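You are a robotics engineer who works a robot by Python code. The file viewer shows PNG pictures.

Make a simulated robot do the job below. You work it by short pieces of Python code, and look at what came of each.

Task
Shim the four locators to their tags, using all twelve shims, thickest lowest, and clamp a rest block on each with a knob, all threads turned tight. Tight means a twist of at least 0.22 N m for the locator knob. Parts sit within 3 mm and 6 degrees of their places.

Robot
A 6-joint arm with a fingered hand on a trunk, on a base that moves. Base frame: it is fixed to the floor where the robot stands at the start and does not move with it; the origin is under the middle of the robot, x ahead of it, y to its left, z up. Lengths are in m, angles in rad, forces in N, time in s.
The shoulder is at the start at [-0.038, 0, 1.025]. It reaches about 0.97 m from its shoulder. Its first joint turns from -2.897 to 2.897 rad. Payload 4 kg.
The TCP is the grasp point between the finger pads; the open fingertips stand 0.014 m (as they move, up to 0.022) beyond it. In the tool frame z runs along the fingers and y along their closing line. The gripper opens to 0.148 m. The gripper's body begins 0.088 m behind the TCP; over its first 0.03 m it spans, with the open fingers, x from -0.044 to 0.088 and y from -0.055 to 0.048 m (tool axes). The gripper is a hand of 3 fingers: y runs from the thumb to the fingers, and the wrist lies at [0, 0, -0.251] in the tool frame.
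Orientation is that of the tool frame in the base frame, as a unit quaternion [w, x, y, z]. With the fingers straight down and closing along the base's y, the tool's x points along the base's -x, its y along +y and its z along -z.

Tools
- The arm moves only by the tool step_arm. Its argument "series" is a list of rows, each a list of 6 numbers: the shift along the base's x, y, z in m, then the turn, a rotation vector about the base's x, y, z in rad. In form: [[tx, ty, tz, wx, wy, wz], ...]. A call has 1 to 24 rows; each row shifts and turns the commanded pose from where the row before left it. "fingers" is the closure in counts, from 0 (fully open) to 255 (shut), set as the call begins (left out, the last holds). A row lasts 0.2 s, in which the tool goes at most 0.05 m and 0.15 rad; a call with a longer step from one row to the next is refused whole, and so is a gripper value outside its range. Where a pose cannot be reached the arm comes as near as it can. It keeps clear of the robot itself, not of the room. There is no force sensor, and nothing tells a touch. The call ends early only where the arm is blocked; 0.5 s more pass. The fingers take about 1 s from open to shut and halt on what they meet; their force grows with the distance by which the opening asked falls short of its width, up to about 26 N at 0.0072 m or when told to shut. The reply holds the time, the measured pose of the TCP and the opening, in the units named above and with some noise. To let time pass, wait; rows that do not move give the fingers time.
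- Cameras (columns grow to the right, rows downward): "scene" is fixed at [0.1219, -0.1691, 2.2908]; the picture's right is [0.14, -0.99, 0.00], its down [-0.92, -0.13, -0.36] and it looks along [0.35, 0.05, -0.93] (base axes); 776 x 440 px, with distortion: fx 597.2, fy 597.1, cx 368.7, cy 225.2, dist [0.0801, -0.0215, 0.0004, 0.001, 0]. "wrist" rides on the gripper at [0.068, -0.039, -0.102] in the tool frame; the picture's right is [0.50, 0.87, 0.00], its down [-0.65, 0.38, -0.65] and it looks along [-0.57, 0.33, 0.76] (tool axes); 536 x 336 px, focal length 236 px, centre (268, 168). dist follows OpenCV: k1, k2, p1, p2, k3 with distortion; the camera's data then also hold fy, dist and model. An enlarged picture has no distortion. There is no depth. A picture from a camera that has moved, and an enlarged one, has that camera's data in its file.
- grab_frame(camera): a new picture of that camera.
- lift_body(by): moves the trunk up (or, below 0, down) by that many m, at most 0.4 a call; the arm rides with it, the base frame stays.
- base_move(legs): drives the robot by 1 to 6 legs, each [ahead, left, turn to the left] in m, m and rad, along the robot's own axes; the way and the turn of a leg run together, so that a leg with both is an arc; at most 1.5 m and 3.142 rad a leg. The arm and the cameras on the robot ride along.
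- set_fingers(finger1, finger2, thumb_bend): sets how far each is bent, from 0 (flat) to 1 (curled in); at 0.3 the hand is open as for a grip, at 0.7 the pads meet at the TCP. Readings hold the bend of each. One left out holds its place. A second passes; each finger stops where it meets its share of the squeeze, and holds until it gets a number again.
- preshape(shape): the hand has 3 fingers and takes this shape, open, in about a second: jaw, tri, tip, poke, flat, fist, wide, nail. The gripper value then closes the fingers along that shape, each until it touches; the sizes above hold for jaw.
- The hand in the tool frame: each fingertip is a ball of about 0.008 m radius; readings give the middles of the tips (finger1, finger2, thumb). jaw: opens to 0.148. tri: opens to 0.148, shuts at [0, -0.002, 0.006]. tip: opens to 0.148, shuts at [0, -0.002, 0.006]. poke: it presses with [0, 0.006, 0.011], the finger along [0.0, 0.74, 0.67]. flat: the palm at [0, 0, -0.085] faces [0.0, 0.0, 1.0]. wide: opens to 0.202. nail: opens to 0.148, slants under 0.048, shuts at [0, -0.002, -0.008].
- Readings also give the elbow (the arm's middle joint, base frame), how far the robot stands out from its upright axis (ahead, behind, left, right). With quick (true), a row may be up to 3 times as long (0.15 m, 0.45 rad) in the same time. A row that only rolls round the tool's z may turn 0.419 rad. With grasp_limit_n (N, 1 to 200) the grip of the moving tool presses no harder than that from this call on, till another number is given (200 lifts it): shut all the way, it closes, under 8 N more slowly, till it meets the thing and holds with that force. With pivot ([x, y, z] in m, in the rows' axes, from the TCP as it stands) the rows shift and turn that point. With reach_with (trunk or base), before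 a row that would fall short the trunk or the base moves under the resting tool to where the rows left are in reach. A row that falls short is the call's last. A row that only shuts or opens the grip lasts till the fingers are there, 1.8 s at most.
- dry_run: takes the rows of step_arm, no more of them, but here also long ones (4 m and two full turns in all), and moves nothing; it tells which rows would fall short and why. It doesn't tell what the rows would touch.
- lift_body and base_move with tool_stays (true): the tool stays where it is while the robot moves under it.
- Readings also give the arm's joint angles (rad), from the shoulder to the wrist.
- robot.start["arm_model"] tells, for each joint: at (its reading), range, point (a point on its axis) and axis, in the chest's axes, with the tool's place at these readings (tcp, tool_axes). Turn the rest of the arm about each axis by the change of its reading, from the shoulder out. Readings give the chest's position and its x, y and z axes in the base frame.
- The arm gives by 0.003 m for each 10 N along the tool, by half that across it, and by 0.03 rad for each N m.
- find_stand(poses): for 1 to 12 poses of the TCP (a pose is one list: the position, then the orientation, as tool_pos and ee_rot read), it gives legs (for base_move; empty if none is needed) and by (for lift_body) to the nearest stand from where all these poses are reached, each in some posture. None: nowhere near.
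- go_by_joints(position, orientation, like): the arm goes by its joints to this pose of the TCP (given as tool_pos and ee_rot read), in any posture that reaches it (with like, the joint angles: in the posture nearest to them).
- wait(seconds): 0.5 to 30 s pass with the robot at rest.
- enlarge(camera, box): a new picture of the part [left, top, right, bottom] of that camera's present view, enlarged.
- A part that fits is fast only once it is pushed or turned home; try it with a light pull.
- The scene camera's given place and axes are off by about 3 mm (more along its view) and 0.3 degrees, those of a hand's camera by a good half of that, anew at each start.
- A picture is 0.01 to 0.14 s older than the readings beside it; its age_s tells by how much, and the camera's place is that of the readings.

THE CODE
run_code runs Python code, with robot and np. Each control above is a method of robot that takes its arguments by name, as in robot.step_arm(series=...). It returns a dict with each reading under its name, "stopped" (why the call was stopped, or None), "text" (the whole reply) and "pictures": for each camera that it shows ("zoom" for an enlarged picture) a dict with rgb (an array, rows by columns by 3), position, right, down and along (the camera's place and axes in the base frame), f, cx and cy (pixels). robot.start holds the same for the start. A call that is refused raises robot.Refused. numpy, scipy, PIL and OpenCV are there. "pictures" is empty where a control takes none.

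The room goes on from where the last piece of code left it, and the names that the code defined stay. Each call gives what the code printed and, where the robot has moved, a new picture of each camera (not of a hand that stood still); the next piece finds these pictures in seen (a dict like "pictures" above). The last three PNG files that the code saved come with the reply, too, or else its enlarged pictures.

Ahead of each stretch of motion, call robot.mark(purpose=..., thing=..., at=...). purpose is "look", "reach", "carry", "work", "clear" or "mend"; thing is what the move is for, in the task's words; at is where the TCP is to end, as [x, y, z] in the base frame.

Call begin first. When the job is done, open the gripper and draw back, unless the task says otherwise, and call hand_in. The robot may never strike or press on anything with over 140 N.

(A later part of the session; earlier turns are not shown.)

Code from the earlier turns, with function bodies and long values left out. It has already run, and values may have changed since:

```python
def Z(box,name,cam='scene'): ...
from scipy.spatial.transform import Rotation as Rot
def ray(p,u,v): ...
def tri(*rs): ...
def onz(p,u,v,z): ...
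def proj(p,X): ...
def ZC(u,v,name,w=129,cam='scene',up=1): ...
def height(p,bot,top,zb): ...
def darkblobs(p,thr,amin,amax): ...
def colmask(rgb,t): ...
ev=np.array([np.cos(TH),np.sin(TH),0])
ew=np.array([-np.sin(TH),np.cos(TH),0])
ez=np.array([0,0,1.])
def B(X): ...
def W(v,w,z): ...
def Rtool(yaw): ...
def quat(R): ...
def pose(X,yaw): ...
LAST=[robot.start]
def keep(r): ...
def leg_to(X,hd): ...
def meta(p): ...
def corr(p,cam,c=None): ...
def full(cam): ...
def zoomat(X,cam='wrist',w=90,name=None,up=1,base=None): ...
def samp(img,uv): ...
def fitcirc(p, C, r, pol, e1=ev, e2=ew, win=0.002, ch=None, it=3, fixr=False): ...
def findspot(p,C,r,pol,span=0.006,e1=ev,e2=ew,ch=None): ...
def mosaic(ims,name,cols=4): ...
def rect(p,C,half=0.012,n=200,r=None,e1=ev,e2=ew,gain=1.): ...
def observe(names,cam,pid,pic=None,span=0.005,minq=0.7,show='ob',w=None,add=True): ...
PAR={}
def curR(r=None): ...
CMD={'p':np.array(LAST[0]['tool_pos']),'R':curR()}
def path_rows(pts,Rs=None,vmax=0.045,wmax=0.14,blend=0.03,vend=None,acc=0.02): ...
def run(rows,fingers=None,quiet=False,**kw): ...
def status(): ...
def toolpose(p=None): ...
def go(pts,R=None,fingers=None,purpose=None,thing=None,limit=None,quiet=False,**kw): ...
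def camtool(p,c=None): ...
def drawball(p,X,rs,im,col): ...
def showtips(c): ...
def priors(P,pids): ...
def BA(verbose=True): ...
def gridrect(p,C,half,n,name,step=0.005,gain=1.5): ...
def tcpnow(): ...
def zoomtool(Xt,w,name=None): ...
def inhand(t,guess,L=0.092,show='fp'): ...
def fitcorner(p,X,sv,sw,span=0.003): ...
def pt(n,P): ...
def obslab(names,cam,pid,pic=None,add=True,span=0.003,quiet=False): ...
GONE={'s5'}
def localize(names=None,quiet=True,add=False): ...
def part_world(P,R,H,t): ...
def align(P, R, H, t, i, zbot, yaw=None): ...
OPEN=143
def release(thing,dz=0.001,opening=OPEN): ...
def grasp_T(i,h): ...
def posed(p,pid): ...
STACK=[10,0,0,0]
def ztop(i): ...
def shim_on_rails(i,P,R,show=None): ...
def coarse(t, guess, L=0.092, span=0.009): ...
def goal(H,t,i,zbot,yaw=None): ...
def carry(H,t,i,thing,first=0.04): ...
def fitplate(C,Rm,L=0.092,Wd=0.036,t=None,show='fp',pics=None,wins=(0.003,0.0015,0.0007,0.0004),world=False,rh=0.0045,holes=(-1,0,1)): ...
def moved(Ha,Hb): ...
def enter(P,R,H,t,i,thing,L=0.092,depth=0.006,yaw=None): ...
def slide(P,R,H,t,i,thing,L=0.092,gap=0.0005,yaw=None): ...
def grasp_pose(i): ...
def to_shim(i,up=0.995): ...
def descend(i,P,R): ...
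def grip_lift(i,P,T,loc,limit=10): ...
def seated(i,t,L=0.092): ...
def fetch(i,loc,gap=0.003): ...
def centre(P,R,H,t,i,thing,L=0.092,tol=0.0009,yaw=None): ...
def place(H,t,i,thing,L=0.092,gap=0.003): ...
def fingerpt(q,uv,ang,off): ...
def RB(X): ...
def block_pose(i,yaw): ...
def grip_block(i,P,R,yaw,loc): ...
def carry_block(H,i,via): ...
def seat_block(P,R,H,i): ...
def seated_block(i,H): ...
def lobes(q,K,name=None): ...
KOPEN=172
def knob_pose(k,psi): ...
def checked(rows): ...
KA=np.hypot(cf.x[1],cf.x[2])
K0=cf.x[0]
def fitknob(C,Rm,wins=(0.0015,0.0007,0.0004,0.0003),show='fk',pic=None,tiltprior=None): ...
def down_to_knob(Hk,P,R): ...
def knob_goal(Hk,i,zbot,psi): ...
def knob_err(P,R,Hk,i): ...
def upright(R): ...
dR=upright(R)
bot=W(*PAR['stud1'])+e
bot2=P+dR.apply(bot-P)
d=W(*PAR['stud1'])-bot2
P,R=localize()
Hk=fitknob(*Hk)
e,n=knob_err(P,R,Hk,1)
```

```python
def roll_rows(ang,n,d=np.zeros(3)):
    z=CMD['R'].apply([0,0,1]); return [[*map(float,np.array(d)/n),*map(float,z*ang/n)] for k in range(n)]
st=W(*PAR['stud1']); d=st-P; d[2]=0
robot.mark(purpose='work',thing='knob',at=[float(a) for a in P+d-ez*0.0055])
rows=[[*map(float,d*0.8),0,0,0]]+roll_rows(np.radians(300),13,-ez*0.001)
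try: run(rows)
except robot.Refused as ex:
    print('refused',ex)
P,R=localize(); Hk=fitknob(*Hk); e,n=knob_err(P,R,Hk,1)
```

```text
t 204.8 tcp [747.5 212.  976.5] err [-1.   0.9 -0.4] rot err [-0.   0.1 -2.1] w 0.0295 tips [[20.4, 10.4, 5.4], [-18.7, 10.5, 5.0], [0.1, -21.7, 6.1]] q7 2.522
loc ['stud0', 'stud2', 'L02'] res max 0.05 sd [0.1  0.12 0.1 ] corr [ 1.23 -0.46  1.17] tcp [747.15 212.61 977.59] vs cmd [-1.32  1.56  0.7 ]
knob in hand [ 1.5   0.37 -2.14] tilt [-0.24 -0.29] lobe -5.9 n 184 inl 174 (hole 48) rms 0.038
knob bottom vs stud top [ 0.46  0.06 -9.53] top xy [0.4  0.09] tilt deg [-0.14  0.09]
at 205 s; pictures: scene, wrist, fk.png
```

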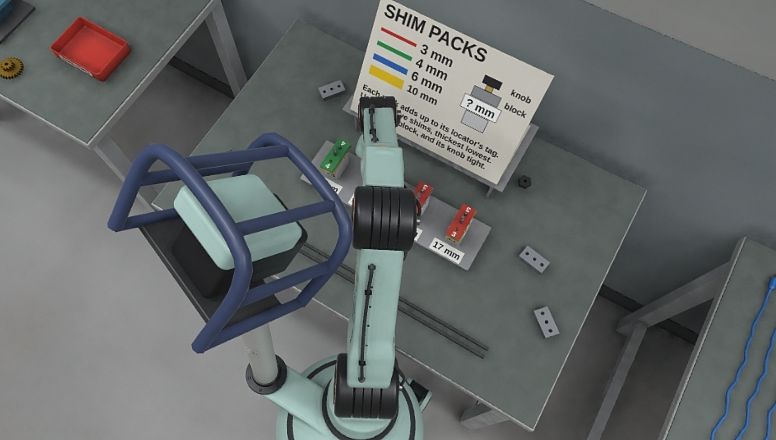

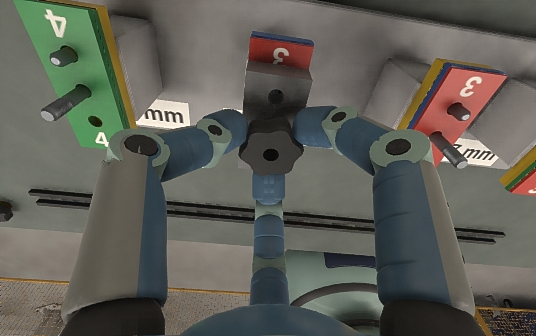

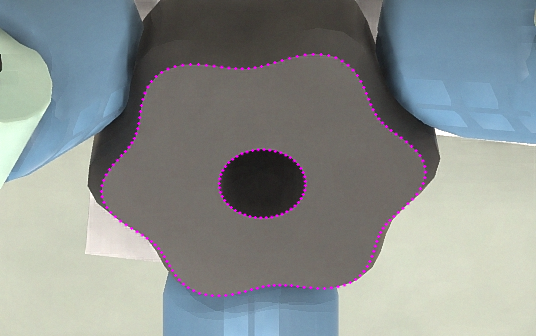

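```python
ZB=0.95335
def lobe_of(Hk): return (np.degrees(np.arctan2(Hk[1][1,0],Hk[1][0,0]))+30)%60-30
def rotz(Hk,deg): return (Hk[0],Rot.from_rotvec([0,0,np.radians(deg)]).as_matrix()@Hk[1])
def refit(Hk,show='fk'):
    # search the lobe angle first, then fit
    p=zoomtool(Hk[0]-Hk[1][:,2]*0.002,100); q=camtool(p); img=q['rgb'].astype(float).mean(2)
    Rm=np.diag([1.,-1,-1]); C,_,ql=fitcirc(q,findspot(q,Hk[0],0.0043,1,0.003,e1=Rm[:,0],e2=Rm[:,1]),0.0043,1,e1=Rm[:,0],e2=Rm[:,1],win=0.001)
    a=np.radians(np.arange(0,360,2.)); D=np.stack([np.cos(a),np.sin(a),0*a],1); sc=[]
    for t0 in np.arange(-30,30,1.):
        r_=K0+KA*np.cos(6*(a-np.radians(t0))); d=np.abs(samp(img,proj(q,C+D*(r_+0.0004)[:,None]))-samp(img,proj(q,C+D*(r_-0.0004)[:,None]))); sc.append(np.sqrt(np.minimum(d,25)).sum())
    t0=np.arange(-30,30,1.)[np.argmax(sc)]
    return fitknob(C,Rot.from_rotvec([0,0,np.radians(t0)]).as_matrix()@Rm,pic=p,show=show,wins=(0.0009,0.0006,0.0004,0.0003),tiltprior=30)
def kstate(Hk,i):
    P,R=localize(); Hk=refit(Hk); e,n=knob_err(P,R,Hk,i); gap=PAR[f'stud{i}'][2]+e[2]-ZB
    yerr=(R*CMD['R'].inv()).as_rotvec()[2]; x=R.apply(Hk[1][:,0]); ka=np.degrees(np.arctan2(x@ew,x@ev))%60
    print('GAP %.2f mm, hand yaw lag %.1f mrad, knob angle %.1f, lobe %.1f'%(gap*1000,yerr*1000,ka,lobe_of(Hk))); return P,R,Hk,gap,ka
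def wind_back(P,R,Hk,i,deg=300):
    st=W(*PAR[f'stud{i}']); top=P+R.apply(Hk[0]); d=st-P; d[2]=top[2]-0.0012-P[2]; d[:2]*=0.6
    ang=np.radians(deg-lobe_of(Hk)); n=int(np.ceil(ang/0.415))
    robot.mark(purpose='work',thing='knob',at=[float(a) for a in P+d])
    run([[0]*6]+roll_rows(-ang,n,d),fingers=KOPEN)
    return ang
def turn(ang,limit):
    n=int(np.ceil(abs(ang)/0.415))
    run([[0]*6]+roll_rows(ang,n,-ez*0.00125*ang/(2*np.pi)),fingers=255,grasp_limit_n=limit)
ang=wind_back(P,R,Hk,1)
P,R,Hk,gap,ka=kstate((np.array([0,0,-0.0012]),Hk[1]),1)
turn(ang,200)
P,R,Hk,gap,ka=kstate(Hk,1)
```

```text
t 208.7 tcp [748.6 209.6 977.2] err [-0.4 -0.8 -0.6] rot err [-0.8 -1.  -3.1] w 0.0485 tips [[28.9, 16.2, 5.5], [-28.1, 15.6, 5.6], [0.3, -31.6, 6.7]] q7 -2.822
loc ['stud0', 'L12', 'L20', 'L21'] res max 0.11 sd [0.15 0.12 0.14] corr [ 1.16  0.99 -0.92] tcp [749.19 211.21 977.82] vs cmd [ 0.21  0.78 -0.01]
knob in hand [-0.53  0.7  -1.88] tilt [-0.22 -0.17] lobe 0.3 n 184 inl 173 (hole 48) rms 0.040
knob bottom vs stud top [ 0.38 -0.04 -9.56] top xy [ 0.38 -0.04] tilt deg [-0.    0.01]
GAP 4.35 mm, hand yaw lag -2.9 mrad, knob angle 43.5, lobe 0.3
t 212.8 tcp [750.  211.9 976. ] err [ 1.   1.5 -0.8] rot err [-0.7 -0.5 -6.1] w 0.0287 tips [[17.7, 10.1, 5.0], [-21.1, 10.1, 6.3], [-0.2, -21.3, 4.9]] q7 2.522
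loc ['stud0', 'stud2', 'L02'] res max 0.16 sd [0.12 0.2  0.13] corr [0.36 1.38 0.01] tcp [749.82 212.25 976.28] vs cmd [ 0.84  1.82 -0.48]
knob in hand [-1.07  1.13 -2.41] tilt [-0.05 -0.32] lobe -0.5 n 187 inl 171 (hole 48) rms 0.037
knob bottom vs stud top [  0.4   -0.01 -10.57] top xy [0.41 0.01] tilt deg [0.02 0.06]
GAP 3.33 mm, hand yaw lag -5.6 mrad, knob angle 38.2, lobe -0.5
at 213 s; pictures: scene, wrist, fk.png
```

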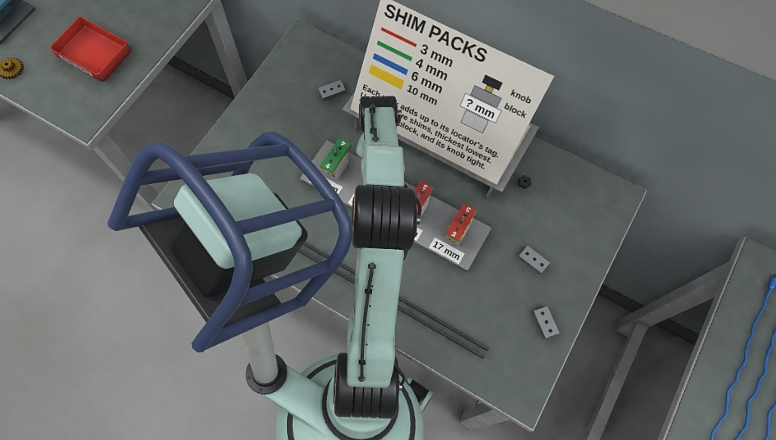

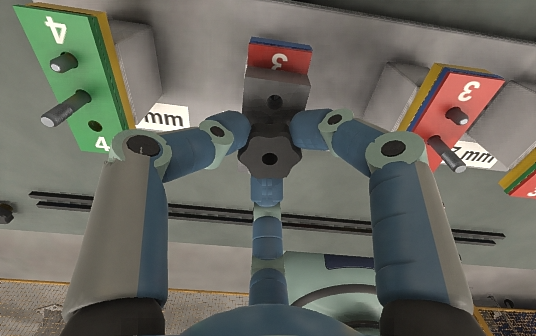

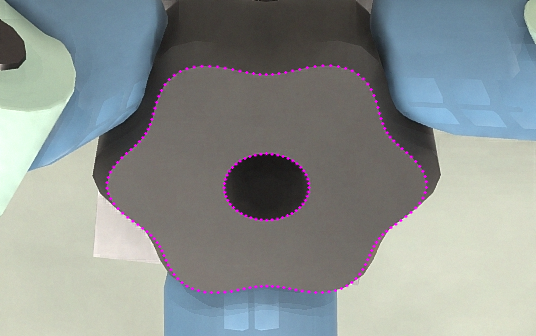

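```python
def stroke(P,R,Hk,i,fwd=None):
    ang=wind_back(P,R,Hk,i)
    turn(ang if fwd is None else np.radians(fwd),200)
    return kstate((np.array([0,0,-0.0015]),Hk[1]),i)
for k in range(2): P,R,Hk,gap,ka=stroke(P,R,Hk,1)
```

```text
t 216.7 tcp [746.9 210.2 977.1] err [-1.   0.2 -0.9] rot err [ 2.4 -2.5  5.6] w 0.0489 tips [[28.6, 16.7, 6.0], [-28.1, 15.7, 6.0], [0.2, -32.5, 6.3]] q7 -2.737
t 220.6 tcp [748.8 208.3 975.8] err [ 0.9 -1.7 -1.1] rot err [-1.8 -3.8 -7.1] w 0.0325 tips [[17.0, 10.0, 4.3], [-19.3, 11.3, 4.5], [0.6, -22.7, 4.9]] q7 2.527
loc ['stud0', 'stud2', 'L02'] res max 0.07 sd [0.1  0.13 0.1 ] corr [1.13 0.94 0.16] tcp [748.53 209.7  976.99] vs cmd [ 0.65 -0.33  0.07]
knob in hand [-0.95 -1.98 -0.67] tilt [ 0.04 -0.32] lobe -3.9 n 187 inl 178 (hole 48) rms 0.038
knob bottom vs stud top [  0.45   0.26 -11.59] top xy [0.42 0.31] tilt deg [-0.09  0.11]
GAP 2.31 mm, hand yaw lag -7.1 mrad, knob angle 41.5, lobe -3.9
t 224.5 tcp [747.1 210.6 976.5] err [-0.5 -0.5  0.1] rot err [-0.9  3.2 -0.5] w 0.0472 tips [[28.6, 16.0, 5.9], [-28.1, 15.8, 5.8], [0.2, -32.0, 5.8]] q7 -2.787
t 228.6 tcp [746.1 210.4 975.2] err [-1.5 -0.7 -0.1] rot err [-2.1  0.7 -6.8] w 0.0288 tips [[18.4, 11.7, 4.6], [-17.6, 11.1, 5.0], [0.2, -22.8, 6.1]] q7 2.527
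loc ['stud0', 'stud2', 'L02'] res max 0.12 sd [0.11 0.16 0.12] corr [0.5  0.72 0.04] tcp [746.38 211.47 975.42] vs cmd [-1.18  0.31  0.08]
knob in hand [ 1.8  -0.96 -1.15] tilt [-0.07 -0.18] lobe 1.3 n 188 inl 170 (hole 48) rms 0.038
knob bottom vs stud top [  0.41   0.07 -12.68] top xy [0.42 0.08] tilt deg [0.01 0.02]
GAP 1.23 mm, hand yaw lag -6.5 mrad, knob angle 36.4, lobe 1.3
at 229 s; pictures: scene, wrist, fk.png
```

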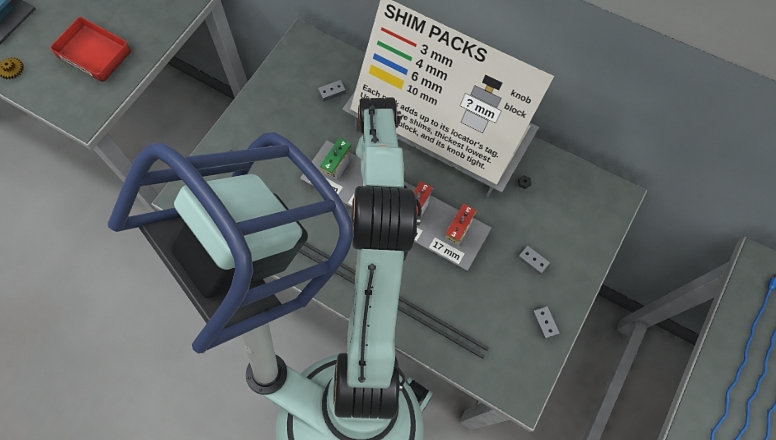

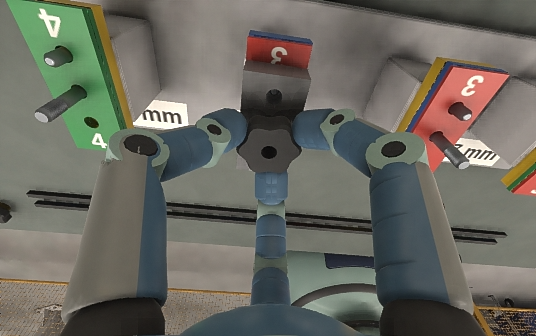

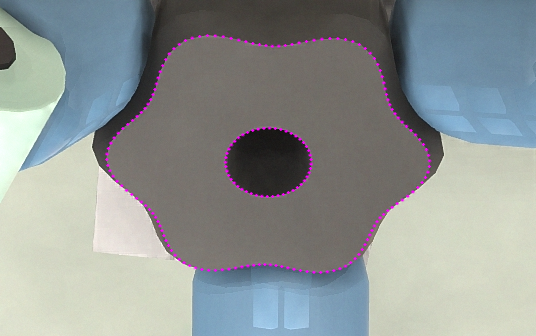

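```python
OFFK={1:W(-0.0003,0.0009,0)}
def wind_back(P,R,Hk,i,deg=300):
    st=W(*PAR[f'stud{i}']); top=P+R.apply(Hk[0]); d=st-OFFK[i]-CMD['p']; d[2]=top[2]-0.0012-P[2]
    ang=np.radians(deg-lobe_of(Hk)); n=int(np.ceil(ang/0.415))
    robot.mark(purpose='work',thing='knob',at=[float(a) for a in P+d])
    run([[0]*6]+roll_rows(-ang,n,d),fingers=KOPEN)
    return ang
P,R,Hk,gap,ka=stroke(P,R,Hk,1)
```

```text
t 232.7 tcp [747.2 210.  975. ] err [-1.1 -0.7 -0.3] rot err [-4.2  3.   4.5] w 0.0472 tips [[28.5, 15.1, 6.2], [-28.2, 15.6, 6.2], [0.1, -31.7, 6.1]] q7 -2.698
t 236.8 tcp [748.6 210.9 973. ] err [ 0.3  0.2 -1.3] rot err [-4.7 -2.3 -0.9] w 0.0301 tips [[18.6, 8.8, 6.0], [-17.2, 13.2, 5.1], [0.5, -22.4, 4.7]] q7 2.522
loc ['stud0', 'stud2', 'L02'] res max 0.07 sd [0.1  0.12 0.1 ] corr [ 0.17 -0.1  -0.42] tcp [748.33 211.05 973.75] vs cmd [ 0.03  0.35 -0.5 ]
knob in hand [-0.24 -0.82 -1.77] tilt [ 0.16 -0.15] lobe -6.8 n 182 inl 169 (hole 47) rms 0.037
knob bottom vs stud top [  0.39   0.27 -13.73] top xy [0.41 0.3 ] tilt deg [0.04 0.07]
GAP 0.17 mm, hand yaw lag -0.8 mrad, knob angle 44.7, lobe -6.8
at 237 s; pictures: scene, wrist, fk.png
```

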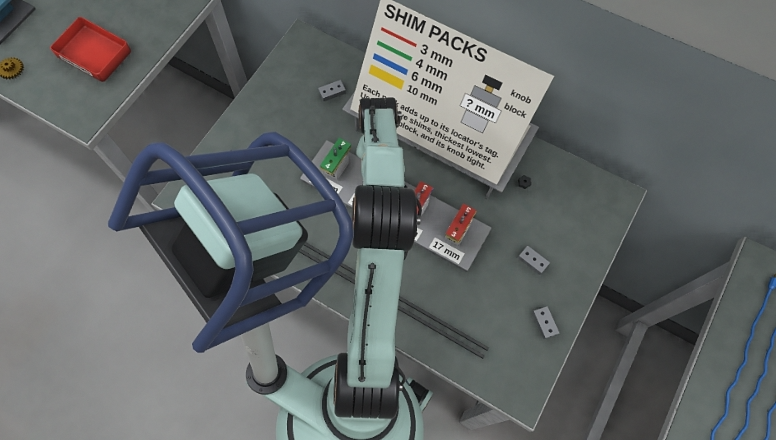

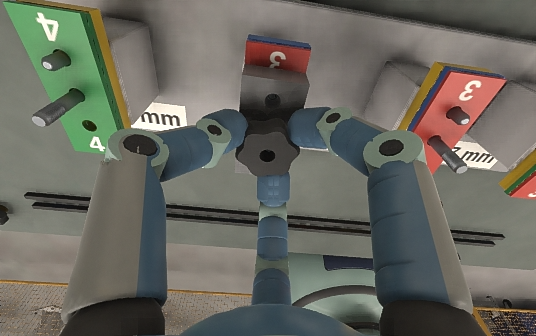

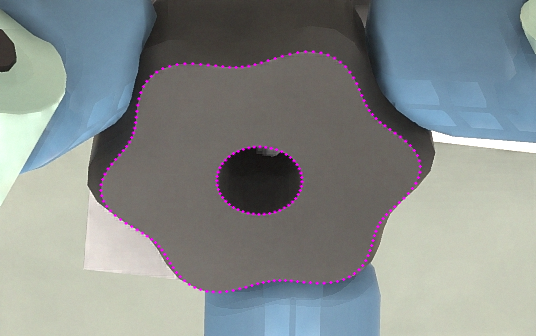

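```python
run(roll_rows(np.radians(9),2))
P,R,Hk,gap,ka=kstate(Hk,1)
```

```text
t 237.6 tcp [748.4 210.8 973. ] err [ 0.1  0.2 -1.3] rot err [-4.1  1.2  2.7] w 0.0301 tips [[18.6, 8.8, 6.0], [-18.5, 13.4, 5.4], [0.5, -22.4, 4.7]] q7 2.672
loc ['stud0', 'stud2', 'L02'] res max 0.13 sd [0.12 0.18 0.12] corr [-0.24  0.47  0.54] tcp [748.17 210.93 973.8 ] vs cmd [-0.12  0.24 -0.46]
knob in hand [-0.27 -0.87 -1.7 ] tilt [-0.05 -0.16] lobe -7.1 n 183 inl 174 (hole 47) rms 0.039
knob bottom vs stud top [  0.36   0.19 -13.76] top xy [0.39 0.23] tilt deg [0.08 0.1 ]
GAP 0.15 mm, hand yaw lag 3.2 mrad, knob angle 36.3, lobe -7.1
at 238 s; pictures: scene, wrist, fk.png
```

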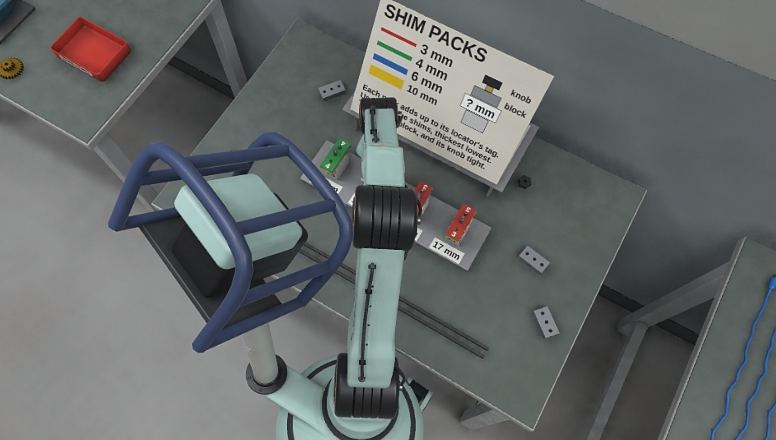

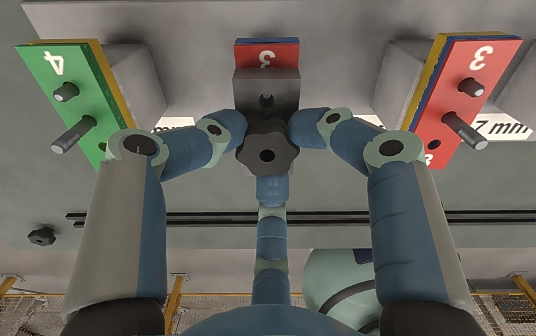

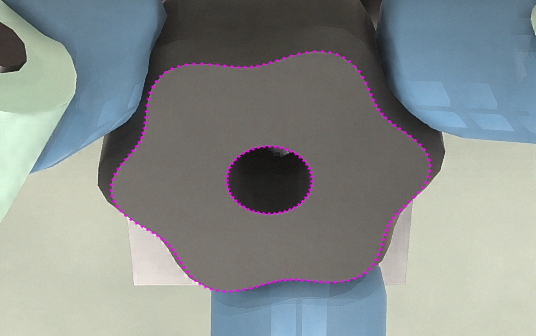

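```python
ang=wind_back(P,R,Hk,1,deg=180)
P,R,Hk,gap,ka=kstate((np.array([0,0,-0.0012]),Hk[1]),1)
run([[0]*6]+roll_rows(np.radians(20),2),fingers=255,grasp_limit_n=200)
P,R,Hk,gap,ka=kstate(Hk,1)
```

```text
t 240.7 tcp [746.8 209.5 974.1] err [-1.5 -1.2 -0.7] rot err [5.1 1.6 2.3] w 0.0488 tips [[28.4, 16.6, 6.0], [-26.9, 16.0, 5.6], [0.5, -31.9, 6.6]] q7 -0.602
loc ['stud2', 'L00', 'L01', 'L02', 'L11', 'L12', 'L21'] res max 0.07 sd [0.09 0.12 0.09] corr [ 0.29 -0.57 -0.66] tcp [746.77 209.55 974.94] vs cmd [-1.52 -1.15  0.18]
knob in hand [-0.06  2.06 -0.77] tilt [0.23 0.39] lobe -0.6 n 179 inl 163 (hole 45) rms 0.036
knob bottom vs stud top [ -0.35  -0.15 -13.53] top xy [-0.34 -0.19] tilt deg [ 0.01 -0.11]
GAP 0.38 mm, hand yaw lag 3.2 mrad, knob angle 36.9, lobe -0.6
t 242.6 tcp [746.8 210.1 974. ] err [-1.5 -0.6 -0.8] rot err [ 1.7 -0.2  3.7] w 0.0295 tips [[22.1, 7.8, 5.5], [-16.2, 14.8, 4.9], [-0.2, -18.8, 4.7]] q7 -0.246
loc ['stud2', 'L12', 'L20', 'L21', 'L22', 'L23', 'L30', 'L31'] res max 0.16 sd [0.13 0.13 0.18] corr [-0.76  0.91  0.39] tcp [747.13 209.36 974.34] vs cmd [-1.16 -1.33 -0.42]
knob in hand [ 1.23  1.97 -1.41] tilt [0.06 0.31] lobe -18.8 n 180 inl 169 (hole 47) rms 0.038
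knob bottom vs stud top [ -0.44   0.07 -13.49] top xy [-0.39  0.04] tilt deg [ 0.12 -0.1 ]
GAP 0.41 mm, hand yaw lag 3.2 mrad, knob angle 35.1, lobe -18.8
at 243 s; pictures: scene, wrist, fk.png
```

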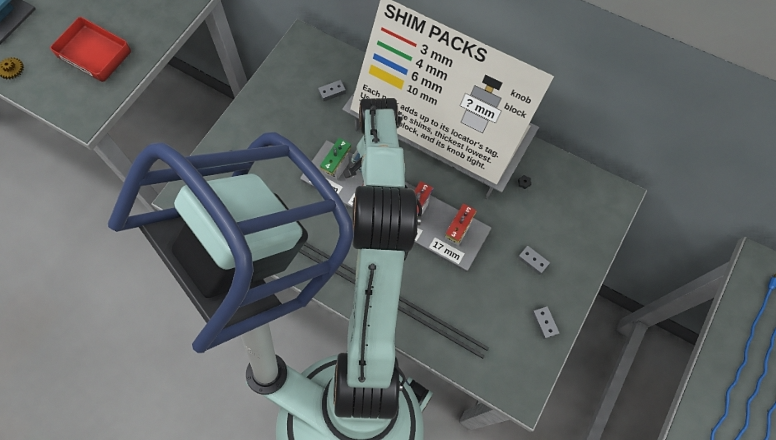

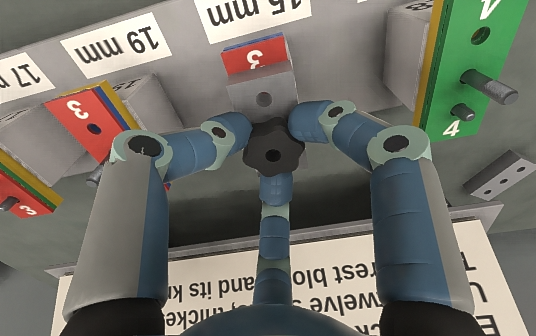

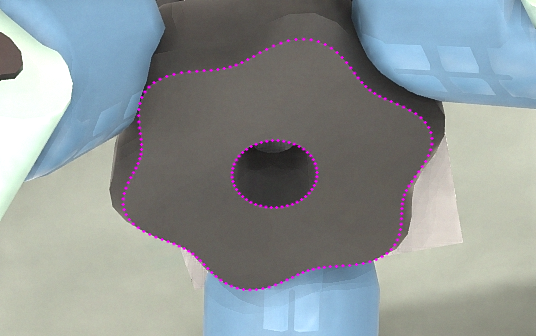

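```python
def fingerdefl(Hk):
    t=np.array(LAST[0]['fingertips'])[:,:2]; a=np.radians([30,150,270]); lat=-np.sin(a)*t[:,0]+np.cos(a)*t[:,1]
    print('finger side deflection mm',(lat*1000).round(1),'mean %.2f'%(lat.mean()*1000),'radial',(np.linalg.norm(t-Hk[0][:2],axis=1)*1000).round(1))
fingerdefl(Hk)
run(roll_rows(np.radians(15),3))
P,R,Hk,gap,ka=kstate(Hk,1); fingerdefl(Hk)
```

```text
finger side deflection mm [-4.3 -4.7 -0.2] mean -3.07 radial [21.7 21.6 20.8]
t 244.3 tcp [746.8 210.5 973.1] err [-1.5 -0.2 -1.7] rot err [-2.1 -1.9 10.4] w 0.0295 tips [[18.9, 11.3, 5.2], [-19.6, 12.4, 5.7], [-0.4, -20.0, 5.6]] q7 0.014
loc ['stud3', 'L12', 'L13', 'L20', 'L21', 'L22', 'L23', 'L30', 'L31'] res max 0.06 sd [0.11 0.1  0.16] corr [-0.9  -0.57  1.09] tcp [746.47 210.38 974.77] vs cmd [-1.82 -0.31  0.01]
knob in hand [ 0.53  1.84 -1.16] tilt [-0.03  0.18] lobe -15.3 n 184 inl 173 (hole 47) rms 0.038
knob bottom vs stud top [ -0.25   0.24 -13.33] top xy [-0.24  0.2 ] tilt deg [ 0.03 -0.08]
GAP 0.58 mm, hand yaw lag 10.4 mrad, knob angle 17.0, lobe -15.3
finger side deflection mm [ 0.3 -0.9 -0.4] mean -0.33 radial [20.7 22.7 21.9]
at 244 s; pictures: scene, wrist, fk.png
```

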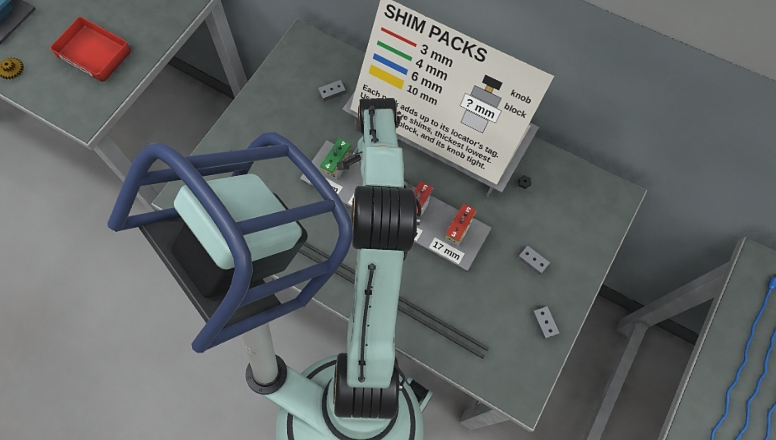

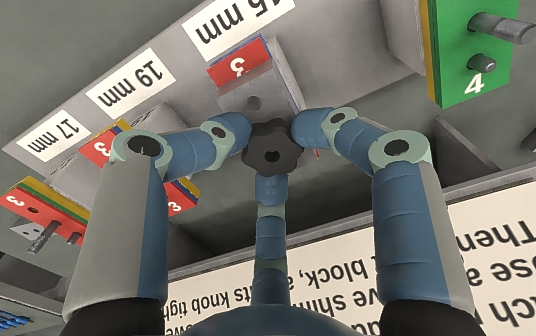

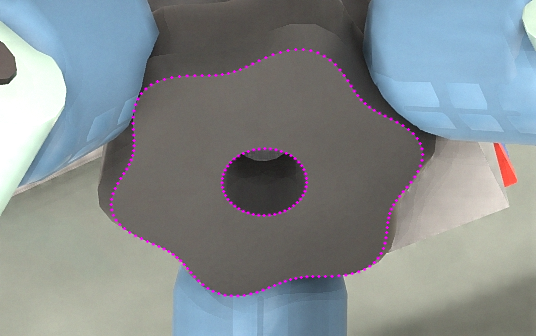

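```python
run(roll_rows(np.radians(15),3))
P,R,Hk,gap,ka=kstate(Hk,1); fingerdefl(Hk); print(LAST[0]['joint angles'],LAST[0]['bend'])
```

```text
t 245.4 tcp [747.3 210.6 973.3] err [-1.  -0.1 -1.5] rot err [ 4.8 -0.5 13.6] w 0.0299 tips [[19.1, 11.5, 5.1], [-19.1, 10.0, 4.8], [-0.4, -20.0, 5.6]] q7 0.262
loc ['L13', 'L20', 'L21', 'L30'] res max 0.07 sd [0.13 0.16 0.29] corr [-1.03 -0.45  0.16] tcp [746.73 210.49 975.01] vs cmd [-1.57 -0.2   0.25]
knob in hand [ 0.99  1.34 -0.87] tilt [0.4 0.1] lobe -17.1 n 187 inl 172 (hole 48) rms 0.040
knob bottom vs stud top [ -0.25   0.27 -13.37] top xy [-0.28  0.22] tilt deg [-0.07 -0.13]
GAP 0.54 mm, hand yaw lag 13.6 mrad, knob angle 4.0, lobe -17.1
finger side deflection mm [ 0.4  0.9 -0.4] mean 0.30 radial [20.8 21.9 21.4]
[-0.511, 0.408, 0.0, 1.682, -0.084, 0.915, 0.262] [0.63, 0.63, 0.62]
at 245 s; pictures: scene, wrist, fk.png
```

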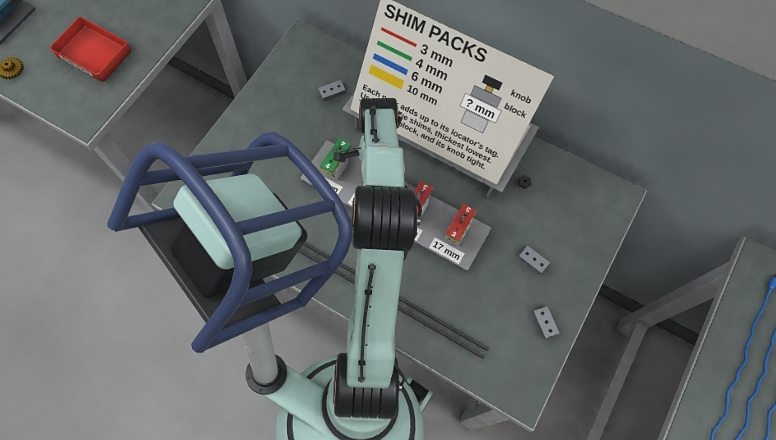

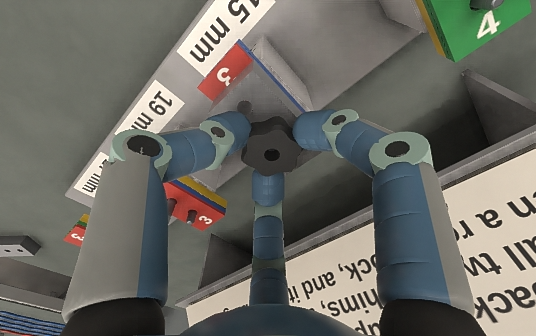

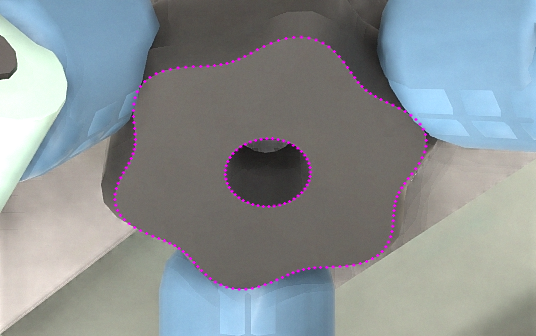

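```python
y0=(R*CMD['R'].inv()).as_rotvec()[2]
release('knob',dz=0.0,opening=160)
P,R,Hk,gap,ka=kstate(Hk,1); y1=(R*CMD['R'].inv()).as_rotvec()[2]; print('twist from spring-back %.2f N m'%((y0-y1)/0.03)); print(LAST[0]['joint angles'])
```

```text
t 247.1 tcp [746.8 210.2 975. ] err [-1.5 -0.5  0.2] rot err [ 3.6 -1.1  0.1] w 0.057 tips [[31.1, 17.6, 5.4], [-31.0, 17.6, 5.7], [-0.5, -35.8, 6.0]] q7 0.274
loc ['L13', 'L20'] res max 0.04 sd [0.17 0.24 0.49] corr [ 0.88  0.55 -1.81] tcp [746.98 209.66 976.63] vs cmd [-1.31 -1.03  1.87]
knob in hand [1.88 1.19 0.77] tilt [0.34 0.17] lobe -18.6 n 187 inl 178 (hole 48) rms 0.039
knob bottom vs stud top [ -0.37   0.25 -13.38] top xy [-0.39  0.21] tilt deg [-0.03 -0.11]
GAP 0.53 mm, hand yaw lag 0.1 mrad, knob angle 4.7, lobe -18.6
twist from spring-back 0.45 N m
[-0.51, 0.407, 0.0, 1.681, -0.084, 0.92, 0.274]
at 247 s; pictures: scene, wrist, fk.png
```

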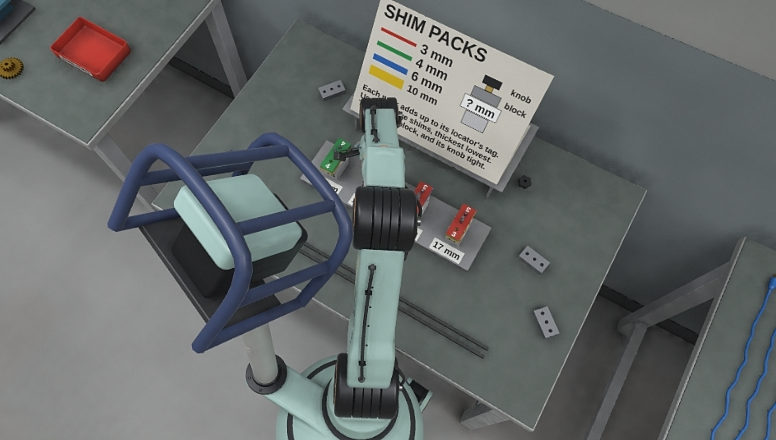

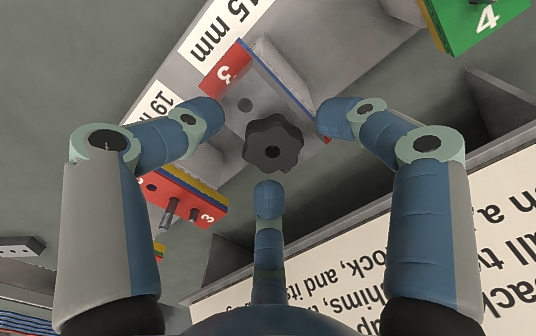

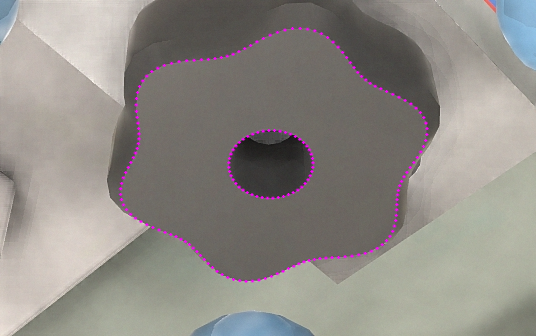

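```python
GONE.add('stud1'); TWIST={1:0.42}
def goto_block(i,yaw,up=1.02,fingers=OPEN):
    T,Rg=block_pose(i,yaw); p=CMD['p'].copy(); b=B(T)
    rows=path_rows([W(*B(p)[:2],up+0.01),W(b[0]-0.02,b[1]+0.03,up),T+ez*0.07,T+ez*0.028],Rg,blend=[0.03,0.07,0.03],acc=0.017,vend=0.006,wmax=0.125)
    rv=np.sum(rows,axis=0)[3:]; n=len(rows); wts=np.array([0,0.3]+[1]*(n-4)+[0.7,0.3],float); wts/=wts.sum()
    if np.linalg.norm(rv)*wts.max()<0.149:
        for q_,w_ in zip(rows,wts): q_[3:]=(rv*w_).tolist()
    checked(rows); robot.mark(purpose='reach',thing='rest block',at=[float(a) for a in T]); run(rows,fingers=fingers)
    return localize()
yaw=PAR['b2'][2]-np.pi
P,R=goto_block(2,yaw)
H,ok=grip_block(2,P,R,yaw,2)
```

```text
t 250.8 tcp [ 795.3 -228.5  885.9] err [ 0.5 -0.3  0.5] rot err [-4.6 -0.6 -3.6] w 0.0661 tips [[35.4, 20.2, 5.1], [-35.2, 20.2, 6.5], [-0.1, -40.9, 5.7]] q7 -0.229
loc ['b2_-1', 'b2_0', 'b2_1', 'b3_-1'] res max 0.05 sd [0.09 0.11 0.15] corr [-0.38  0.79 -0.62] tcp [ 793.66 -229.45  886.24] vs cmd [-1.09 -1.27  0.84]
t 251.6 tcp [ 794.7 -228.5  857.8] err [-1.  -1.4  0.7] rot err [ 0.2 -0.4 -1. ] w 0.0661 tips [[35.4, 20.2, 5.1], [-35.2, 20.2, 6.5], [-0.1, -40.9, 5.7]] q7 -0.246
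loc ['b2_-1', 'b2_0', 'b2_1', 'b3_0', 'b3_1'] res max 0.04 sd [0.08 0.1  0.12] corr [-0.27  0.35  0.02] tcp [ 794.54 -228.4   858.27] vs cmd [-1.09 -1.24  1.17]
grasp err [-0.22 -0.22  0.87]
t 252.9 tcp [ 794.8 -228.5  858.1] err [-0.8 -1.3  1. ] rot err [ 0.1 -1.1 -0.7] w 0.0506 tips [[25.1, 16.2, 5.6], [-28.0, 16.5, 6.1], [-0.2, -35.6, 5.9]] q7 -0.246
in hand [ 0.15 -9.    0.11] rot deg [-0.02 -0.27  0.22] n 397 inl 378 (holes 217) rms 0.023 bias [ 0.03 -0.01]
t 254.0 tcp [ 793.6 -228.7  870. ] err [-2.  -1.5  0.9] rot err [ 0.5 -3.7 -0.6] w 0.043 tips [[14.3, 12.6, 3.8], [-16.9, 13.1, 3.4], [-0.4, -34.0, 5.4]] q7 -0.246
in hand [ -0.71 -10.27   0.93] rot deg [-0.19  0.66  1.  ] n 362 inl 339 (holes 222) rms 0.026 bias [ 0.02 -0.01]
held True
at 254 s; pictures: scene, wrist, fp.png
```

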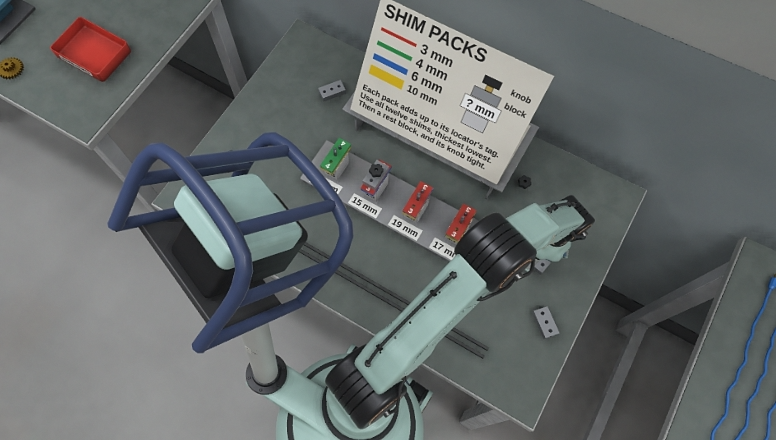

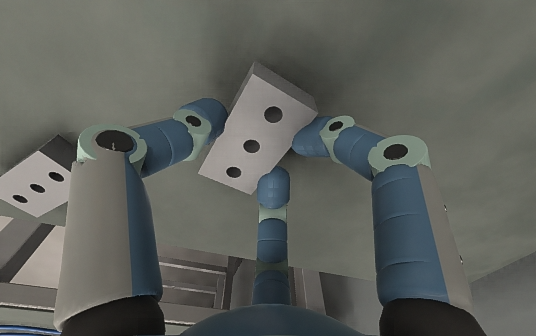

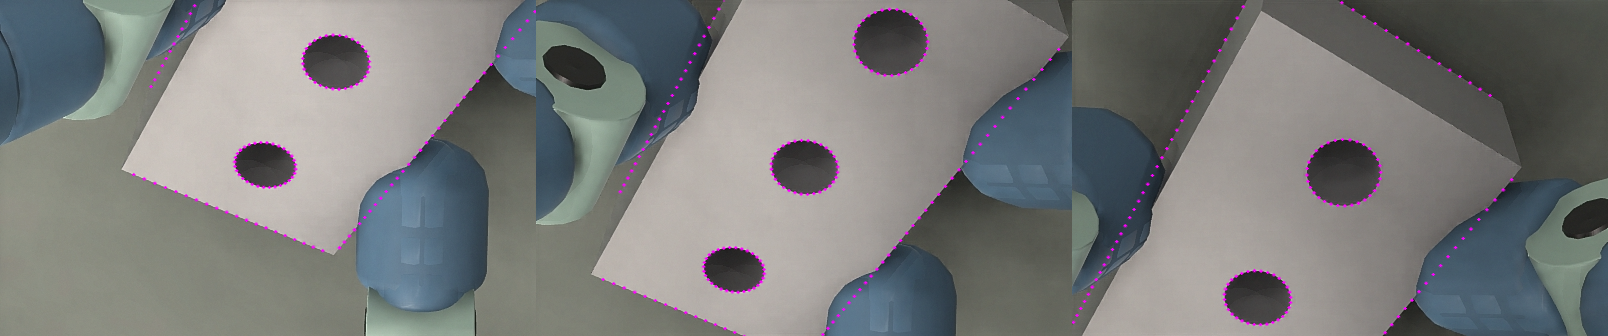

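```python
OFFL=W(-0.0011,-0.0002,0.001)
P,R,H=carry_block(H,2,[W(0.785,-0.215,1.02)])
P,R,H,gap=seat_block(P,R,H,2)
assert gap<0.002
release('rest block',dz=0.0)
assert seated_block(2,H); STACK[2]+=18
yaw=PAR['b3'][2]-np.pi
P,R=goto_block(3,yaw)
H,ok=grip_block(3,P,R,yaw,3)
```

```text
t 257.7 tcp [748.5 102.5 989.1] err [ 0.1  0.5 -0.2] rot err [ 3.1  0.7 -4.4] w 0.0432 tips [[16.0, 10.9, 3.9], [-17.9, 10.3, 5.1], [0.2, -34.4, 6.5]] q7 -1.239
loc ['L02', 'L03', 'L10', 'L11', 'L12', 'L13', 'L20', 'L21'] res max 0.06 sd [0.12 0.12 0.19] corr [-0.02  0.62  0.84] tcp [748.41 102.47 990.47] vs cmd [0.02 0.47 1.2 ]
in hand [ -0.87 -12.03   1.65] rot deg [-0.63  1.56  0.49] n 358 inl 349 (holes 224) rms 0.027 bias [ 0.03 -0.01]
moved on the way 1.90 mm 1.13 deg 16 rows
part underside vs stud top [ 0.97 -0.89  3.45] rot err deg [0.61 0.95 0.28]
t 258.3 tcp [747.1 103.8 987.4] err [-0.1  0.8 -0.3] rot err [5.7 2.  1.1] w 0.0432 tips [[16.0, 10.9, 3.9], [-17.9, 10.3, 5.1], [0.2, -34.4, 6.5]] q7 -1.216
loc ['L02', 'L03', 'L10', 'L11', 'L12', 'L13', 'L20', 'L21'] res max 0.03 sd [0.11 0.11 0.18] corr [-0.35  1.14 -0.62] tcp [746.61 102.86 988.64] vs cmd [-0.66 -0.14  0.97]
in hand [ -0.85 -12.04   1.63] rot deg [-0.64  1.59  0.48] n 353 inl 343 (holes 221) rms 0.027 bias [ 0.03 -0.01]
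part underside vs stud top [-0.55 -0.67  1.76] rot err deg [0.15 0.1  0.31]
t 259.3 tcp [746.8 102.1 979.9] err [-1.  -1.6  0. ] rot err [ 1.8 -0.4 -2.3] w 0.0432 tips [[16.0, 10.9, 3.9], [-17.9, 10.3, 5.1], [0.2, -34.4, 6.5]] q7 -1.194
loc ['L02', 'L03', 'L10', 'L11', 'L12', 'L13', 'L20', 'L21'] res max 0.04 sd [0.11 0.11 0.18] corr [ 0.67 -0.48 -0.68] tcp [747.34 103.01 981.13] vs cmd [-0.51 -0.72  1.25]
in hand [ -0.86 -12.03   1.66] rot deg [-0.64  1.59  0.47] n 351 inl 342 (holes 221) rms 0.026 bias [ 0.03 -0.01]
moved in hand 0.03 mm 0.01 deg
part underside vs stud top [ 0.17 -0.65 -5.7 ] rot err deg [-0.22 -0.14 -0.19]
t 260.6 tcp [745.5 102.7 954.5] err [-2.2 -1.6  0.6] rot err [-0.9 -2.8 -6. ] w 0.0432 tips [[16.0, 10.9, 3.9], [-17.9, 10.3, 5.1], [0.2, -34.4, 6.5]] q7 -1.189
loc ['stud0', 'L02', 'L03', 'L10', 'L11', 'L12', 'L13', 'L20', 'L21'] res max 0.08 sd [0.11 0.1  0.15] corr [-0.03  0.51  0.29] tcp [746.52 102.85 954.65] vs cmd [-1.18 -1.44  0.79]
in hand [ -0.75 -12.05   1.43] rot deg [-0.39  1.82  0.31] n 333 inl 283 (holes 189) rms 0.041 bias [ 0.02 -0.  ]
moved in hand 0.26 mm 0.38 deg gap to seat -0.19 xy [-0.85 -0.88]
t 261.8 tcp [745.6 102.4 954.2] err [-2.  -1.9  0.3] rot err [ 5.1  2.1 -5.2] w 0.0651 tips [[35.2, 20.3, 6.6], [-34.8, 21.4, 5.4], [0.3, -41.3, 6.6]] q7 -1.204
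loc ['stud0', 'L03', 'L10', 'L12', 'L13', 'L20', 'L21'] res max 0.05 sd [0.1  0.1  0.15] corr [ 0.74  0.12 -0.51] tcp [746.75 102.66 954.64] vs cmd [-0.95 -1.64  0.78]
SEAT error mm [-0.74 -0.69  0.02] deg [-0.57  0.21 -0.  ] n 389 inl 360 (holes 205) rms 0.038 bias [0.02 0.01]
t 266.4 tcp [ 661.3 -324.6  885.2] err [-2.2 -1.  -0.2] rot err [-1.2  2.5 -7.4] w 0.0646 tips [[34.8, 19.8, 6.2], [-34.8, 21.4, 5.4], [0.3, -41.3, 6.6]] q7 -0.058
loc ['b3_-1', 'b3_0', 'b3_1'] res max 0.03 sd [0.15 0.18 0.36] corr [ 1.04 -0.43 -0.67] tcp [ 661.02 -323.24  885.76] vs cmd [-2.53  0.43  0.36]
t 267.3 tcp [ 664.8 -324.6  858.5] err [-0.8 -0.6  1.4] rot err [-0.   3.8 -3. ] w 0.0646 tips [[34.8, 19.8, 6.2], [-34.8, 21.4, 5.4], [0.3, -41.3, 6.6]] q7 -0.075
loc ['b3_-1', 'b3_0', 'b3_1'] res max 0.03 sd [0.16 0.19 0.33] corr [-0.3   0.59 -0.35] tcp [ 663.62 -324.2   859.08] vs cmd [-1.96 -0.18  1.98]
grasp err [ 0.07 -0.53  1.68]
t 268.6 tcp [ 664.1 -325.6  858.2] err [-1.5 -1.6  1.1] rot err [-1.   3.1 -2.6] w 0.0474 tips [[26.9, 16.0, 5.2], [-23.6, 15.6, 6.6], [0.2, -35.5, 6.2]] q7 -0.077
in hand [ 0.78 -9.48  0.72] rot deg [-0.04  0.1   0.07] n 394 inl 377 (holes 217) rms 0.024 bias [ 0.02 -0.03]
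t 269.7 tcp [ 664.2 -325.1  869.8] err [-1.4 -1.   0.7] rot err [-3.7  2.8 -3.9] w 0.0415 tips [[18.3, 13.4, 4.4], [-14.7, 12.9, 4.1], [-0.3, -33.9, 5.7]] q7 -0.072
in hand [  1.39 -10.3    0.77] rot deg [-1.07 -0.38 -0.83] n 352 inl 340 (holes 217) rms 0.024 bias [ 0.02 -0.02]
held True
at 270 s; pictures: scene, wrist, fp.png
```

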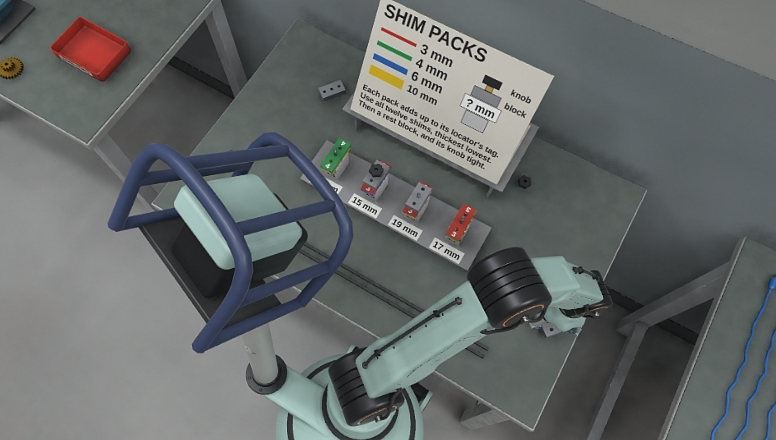

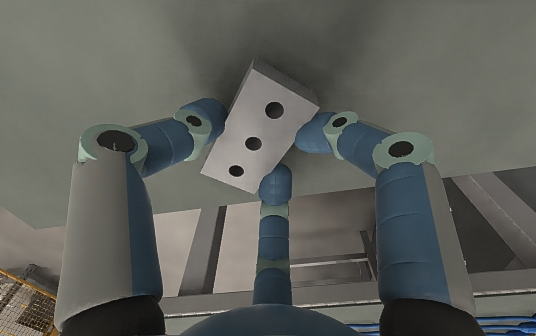

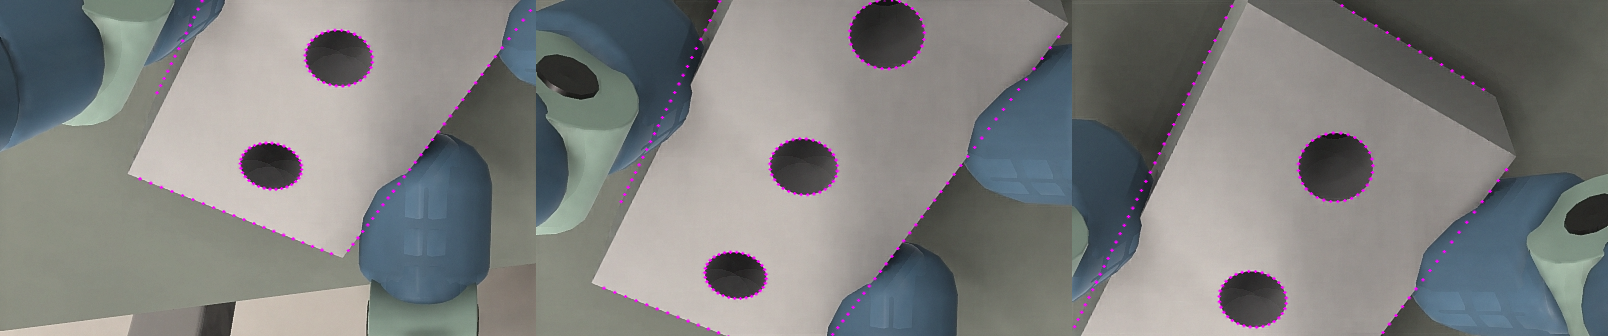

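```python
OFFL=W(-0.0006,-0.0002,0.001)
P,R,H=carry_block(H,3,[W(0.665,-0.30,1.02)])
P,R,H,gap=seat_block(P,R,H,3)
assert gap<0.002
release('rest block',dz=0.0)
assert seated_block(3,H); STACK[3]+=18
```

```text
t 274.2 tcp [749.3 -18.7 989.1] err [-1.2 -0.6 -0.1] rot err [ 5.1  1.5 -7.2] w 0.0414 tips [[15.7, 11.4, 3.6], [-13.0, 12.6, 3.2], [0.5, -35.2, 6.7]] q7 -1.484
loc ['L12', 'L13', 'L20', 'L21', 'L22', 'L23', 'L30', 'L31'] res max 0.08 sd [0.13 0.12 0.19] corr [-0.54 -1.47  0.24] tcp [749.05 -18.26 989.57] vs cmd [-1.51 -0.23  0.34]
in hand [  1.38 -11.62   1.1 ] rot deg [-2.88 -1.62 -0.09] n 344 inl 326 (holes 216) rms 0.027 bias [ 0.03 -0.01]
moved on the way 1.36 mm 2.31 deg 20 rows
part underside vs stud top [-0.62 -0.69  3.  ] rot err deg [ 2.09 -1.17 -1.09]
t 274.9 tcp [749.4 -17.2 988.4] err [-1.9 -0.5  0.6] rot err [ 2.8 -2.3 -8. ] w 0.0416 tips [[15.7, 11.4, 3.6], [-12.9, 11.1, 3.1], [0.5, -35.2, 6.7]] q7 -1.445
loc ['L13', 'L20', 'L22', 'L23', 'L30'] res max 0.05 sd [0.12 0.13 0.23] corr [ 0.64  0.37 -0.27] tcp [751.01 -17.42 988.58] vs cmd [-0.26 -0.65  0.8 ]
in hand [  1.39 -11.82   1.13] rot deg [-2.9  -1.58 -0.17] n 330 inl 311 (holes 211) rms 0.026 bias [ 0.03 -0.01]
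part underside vs stud top [ 1.2  -0.78  2.45] rot err deg [-0.1  -0.18 -0.02]
t 275.2 tcp [749.9 -16.7 987.4] err [-0.3 -0.6  0.1] rot err [ 0.7 -5.7  0.7] w 0.0416 tips [[15.7, 11.4, 3.6], [-12.9, 11.1, 3.1], [0.5, -35.2, 6.7]] q7 -1.452
loc ['L12', 'L13', 'L20', 'L22', 'L23', 'L30'] res max 0.02 sd [0.12 0.13 0.2 ] corr [-0.19 -0.04 -0.25] tcp [750.21 -16.7  987.91] vs cmd [-0.03 -0.61  0.56]
in hand [  1.39 -11.82   1.12] rot deg [-2.89 -1.57 -0.17] n 337 inl 321 (holes 211) rms 0.024 bias [ 0.03 -0.01]
part underside vs stud top [ 0.5  -0.09  1.8 ] rot err deg [-0.13 -0.18  0.51]
t 276.3 tcp [749.5 -17.5 979.7] err [-0.4 -1.5  0.1] rot err [ 7.9 -4.6  0.7] w 0.0416 tips [[15.7, 11.4, 3.6], [-12.9, 11.1, 3.1], [0.5, -35.2, 6.7]] q7 -1.457
loc ['L12', 'L13', 'L20', 'L21', 'L22', 'L23', 'L30', 'L31'] res max 0.26 sd [0.11 0.11 0.18] corr [-0.19 -0.04 -0.56] tcp [749.18 -17.51 980.06] vs cmd [-0.71 -1.45  0.48]
in hand [  1.39 -11.83   1.12] rot deg [-2.89 -1.67 -0.14] n 313 inl 297 (holes 211) rms 0.026 bias [ 0.03 -0.02]
moved in hand 0.01 mm 0.11 deg
part underside vs stud top [-0.67 -0.72 -6.17] rot err deg [ 0.41 -0.04 -0.03]
t 277.8 tcp [749.4 -16.4 953.8] err [-1.2 -1.2  0.2] rot err [ 4.5 -1.8 -1.2] w 0.0405 tips [[16.0, 11.7, 2.6], [-13.0, 12.4, 4.2], [0.5, -35.2, 6.7]] q7 -1.435
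loc ['L13', 'L20', 'L21', 'L22', 'L23', 'L30', 'L31'] res max 0.12 sd [0.13 0.12 0.19] corr [-0.24 -0.18 -0.93] tcp [750.35 -16.33 954.1 ] vs cmd [-0.22 -1.13  0.5 ]
in hand [  1.6  -11.82   1.32] rot deg [-2.53 -1.88 -0.63] n 310 inl 269 (holes 175) rms 0.039 bias [ 0.01 -0.02]
moved in hand 0.29 mm 0.65 deg gap to seat -0.13 xy [0.27 0.16]
t 279.1 tcp [749.5 -16.4 953.9] err [-1.1 -1.2  0.3] rot err [ 3.4 -1.8 -1.2] w 0.0647 tips [[34.0, 20.3, 5.9], [-34.5, 19.7, 5.8], [0.0, -41.1, 6.5]] q7 -1.433
loc ['L13', 'L20', 'L23', 'L30', 'L31'] res max 0.14 sd [0.13 0.12 0.21] corr [-0.26 -0.23 -0.92] tcp [750.39 -16.37 954.17] vs cmd [-0.18 -1.17  0.57]
SEAT error mm [ 0.36  0.05 -0.44] deg [-0.06 -0.08  0.68] n 372 inl 338 (holes 178) rms 0.036 bias [ 0.02 -0.02]
at 279 s; pictures: scene, wrist, fp.png
```

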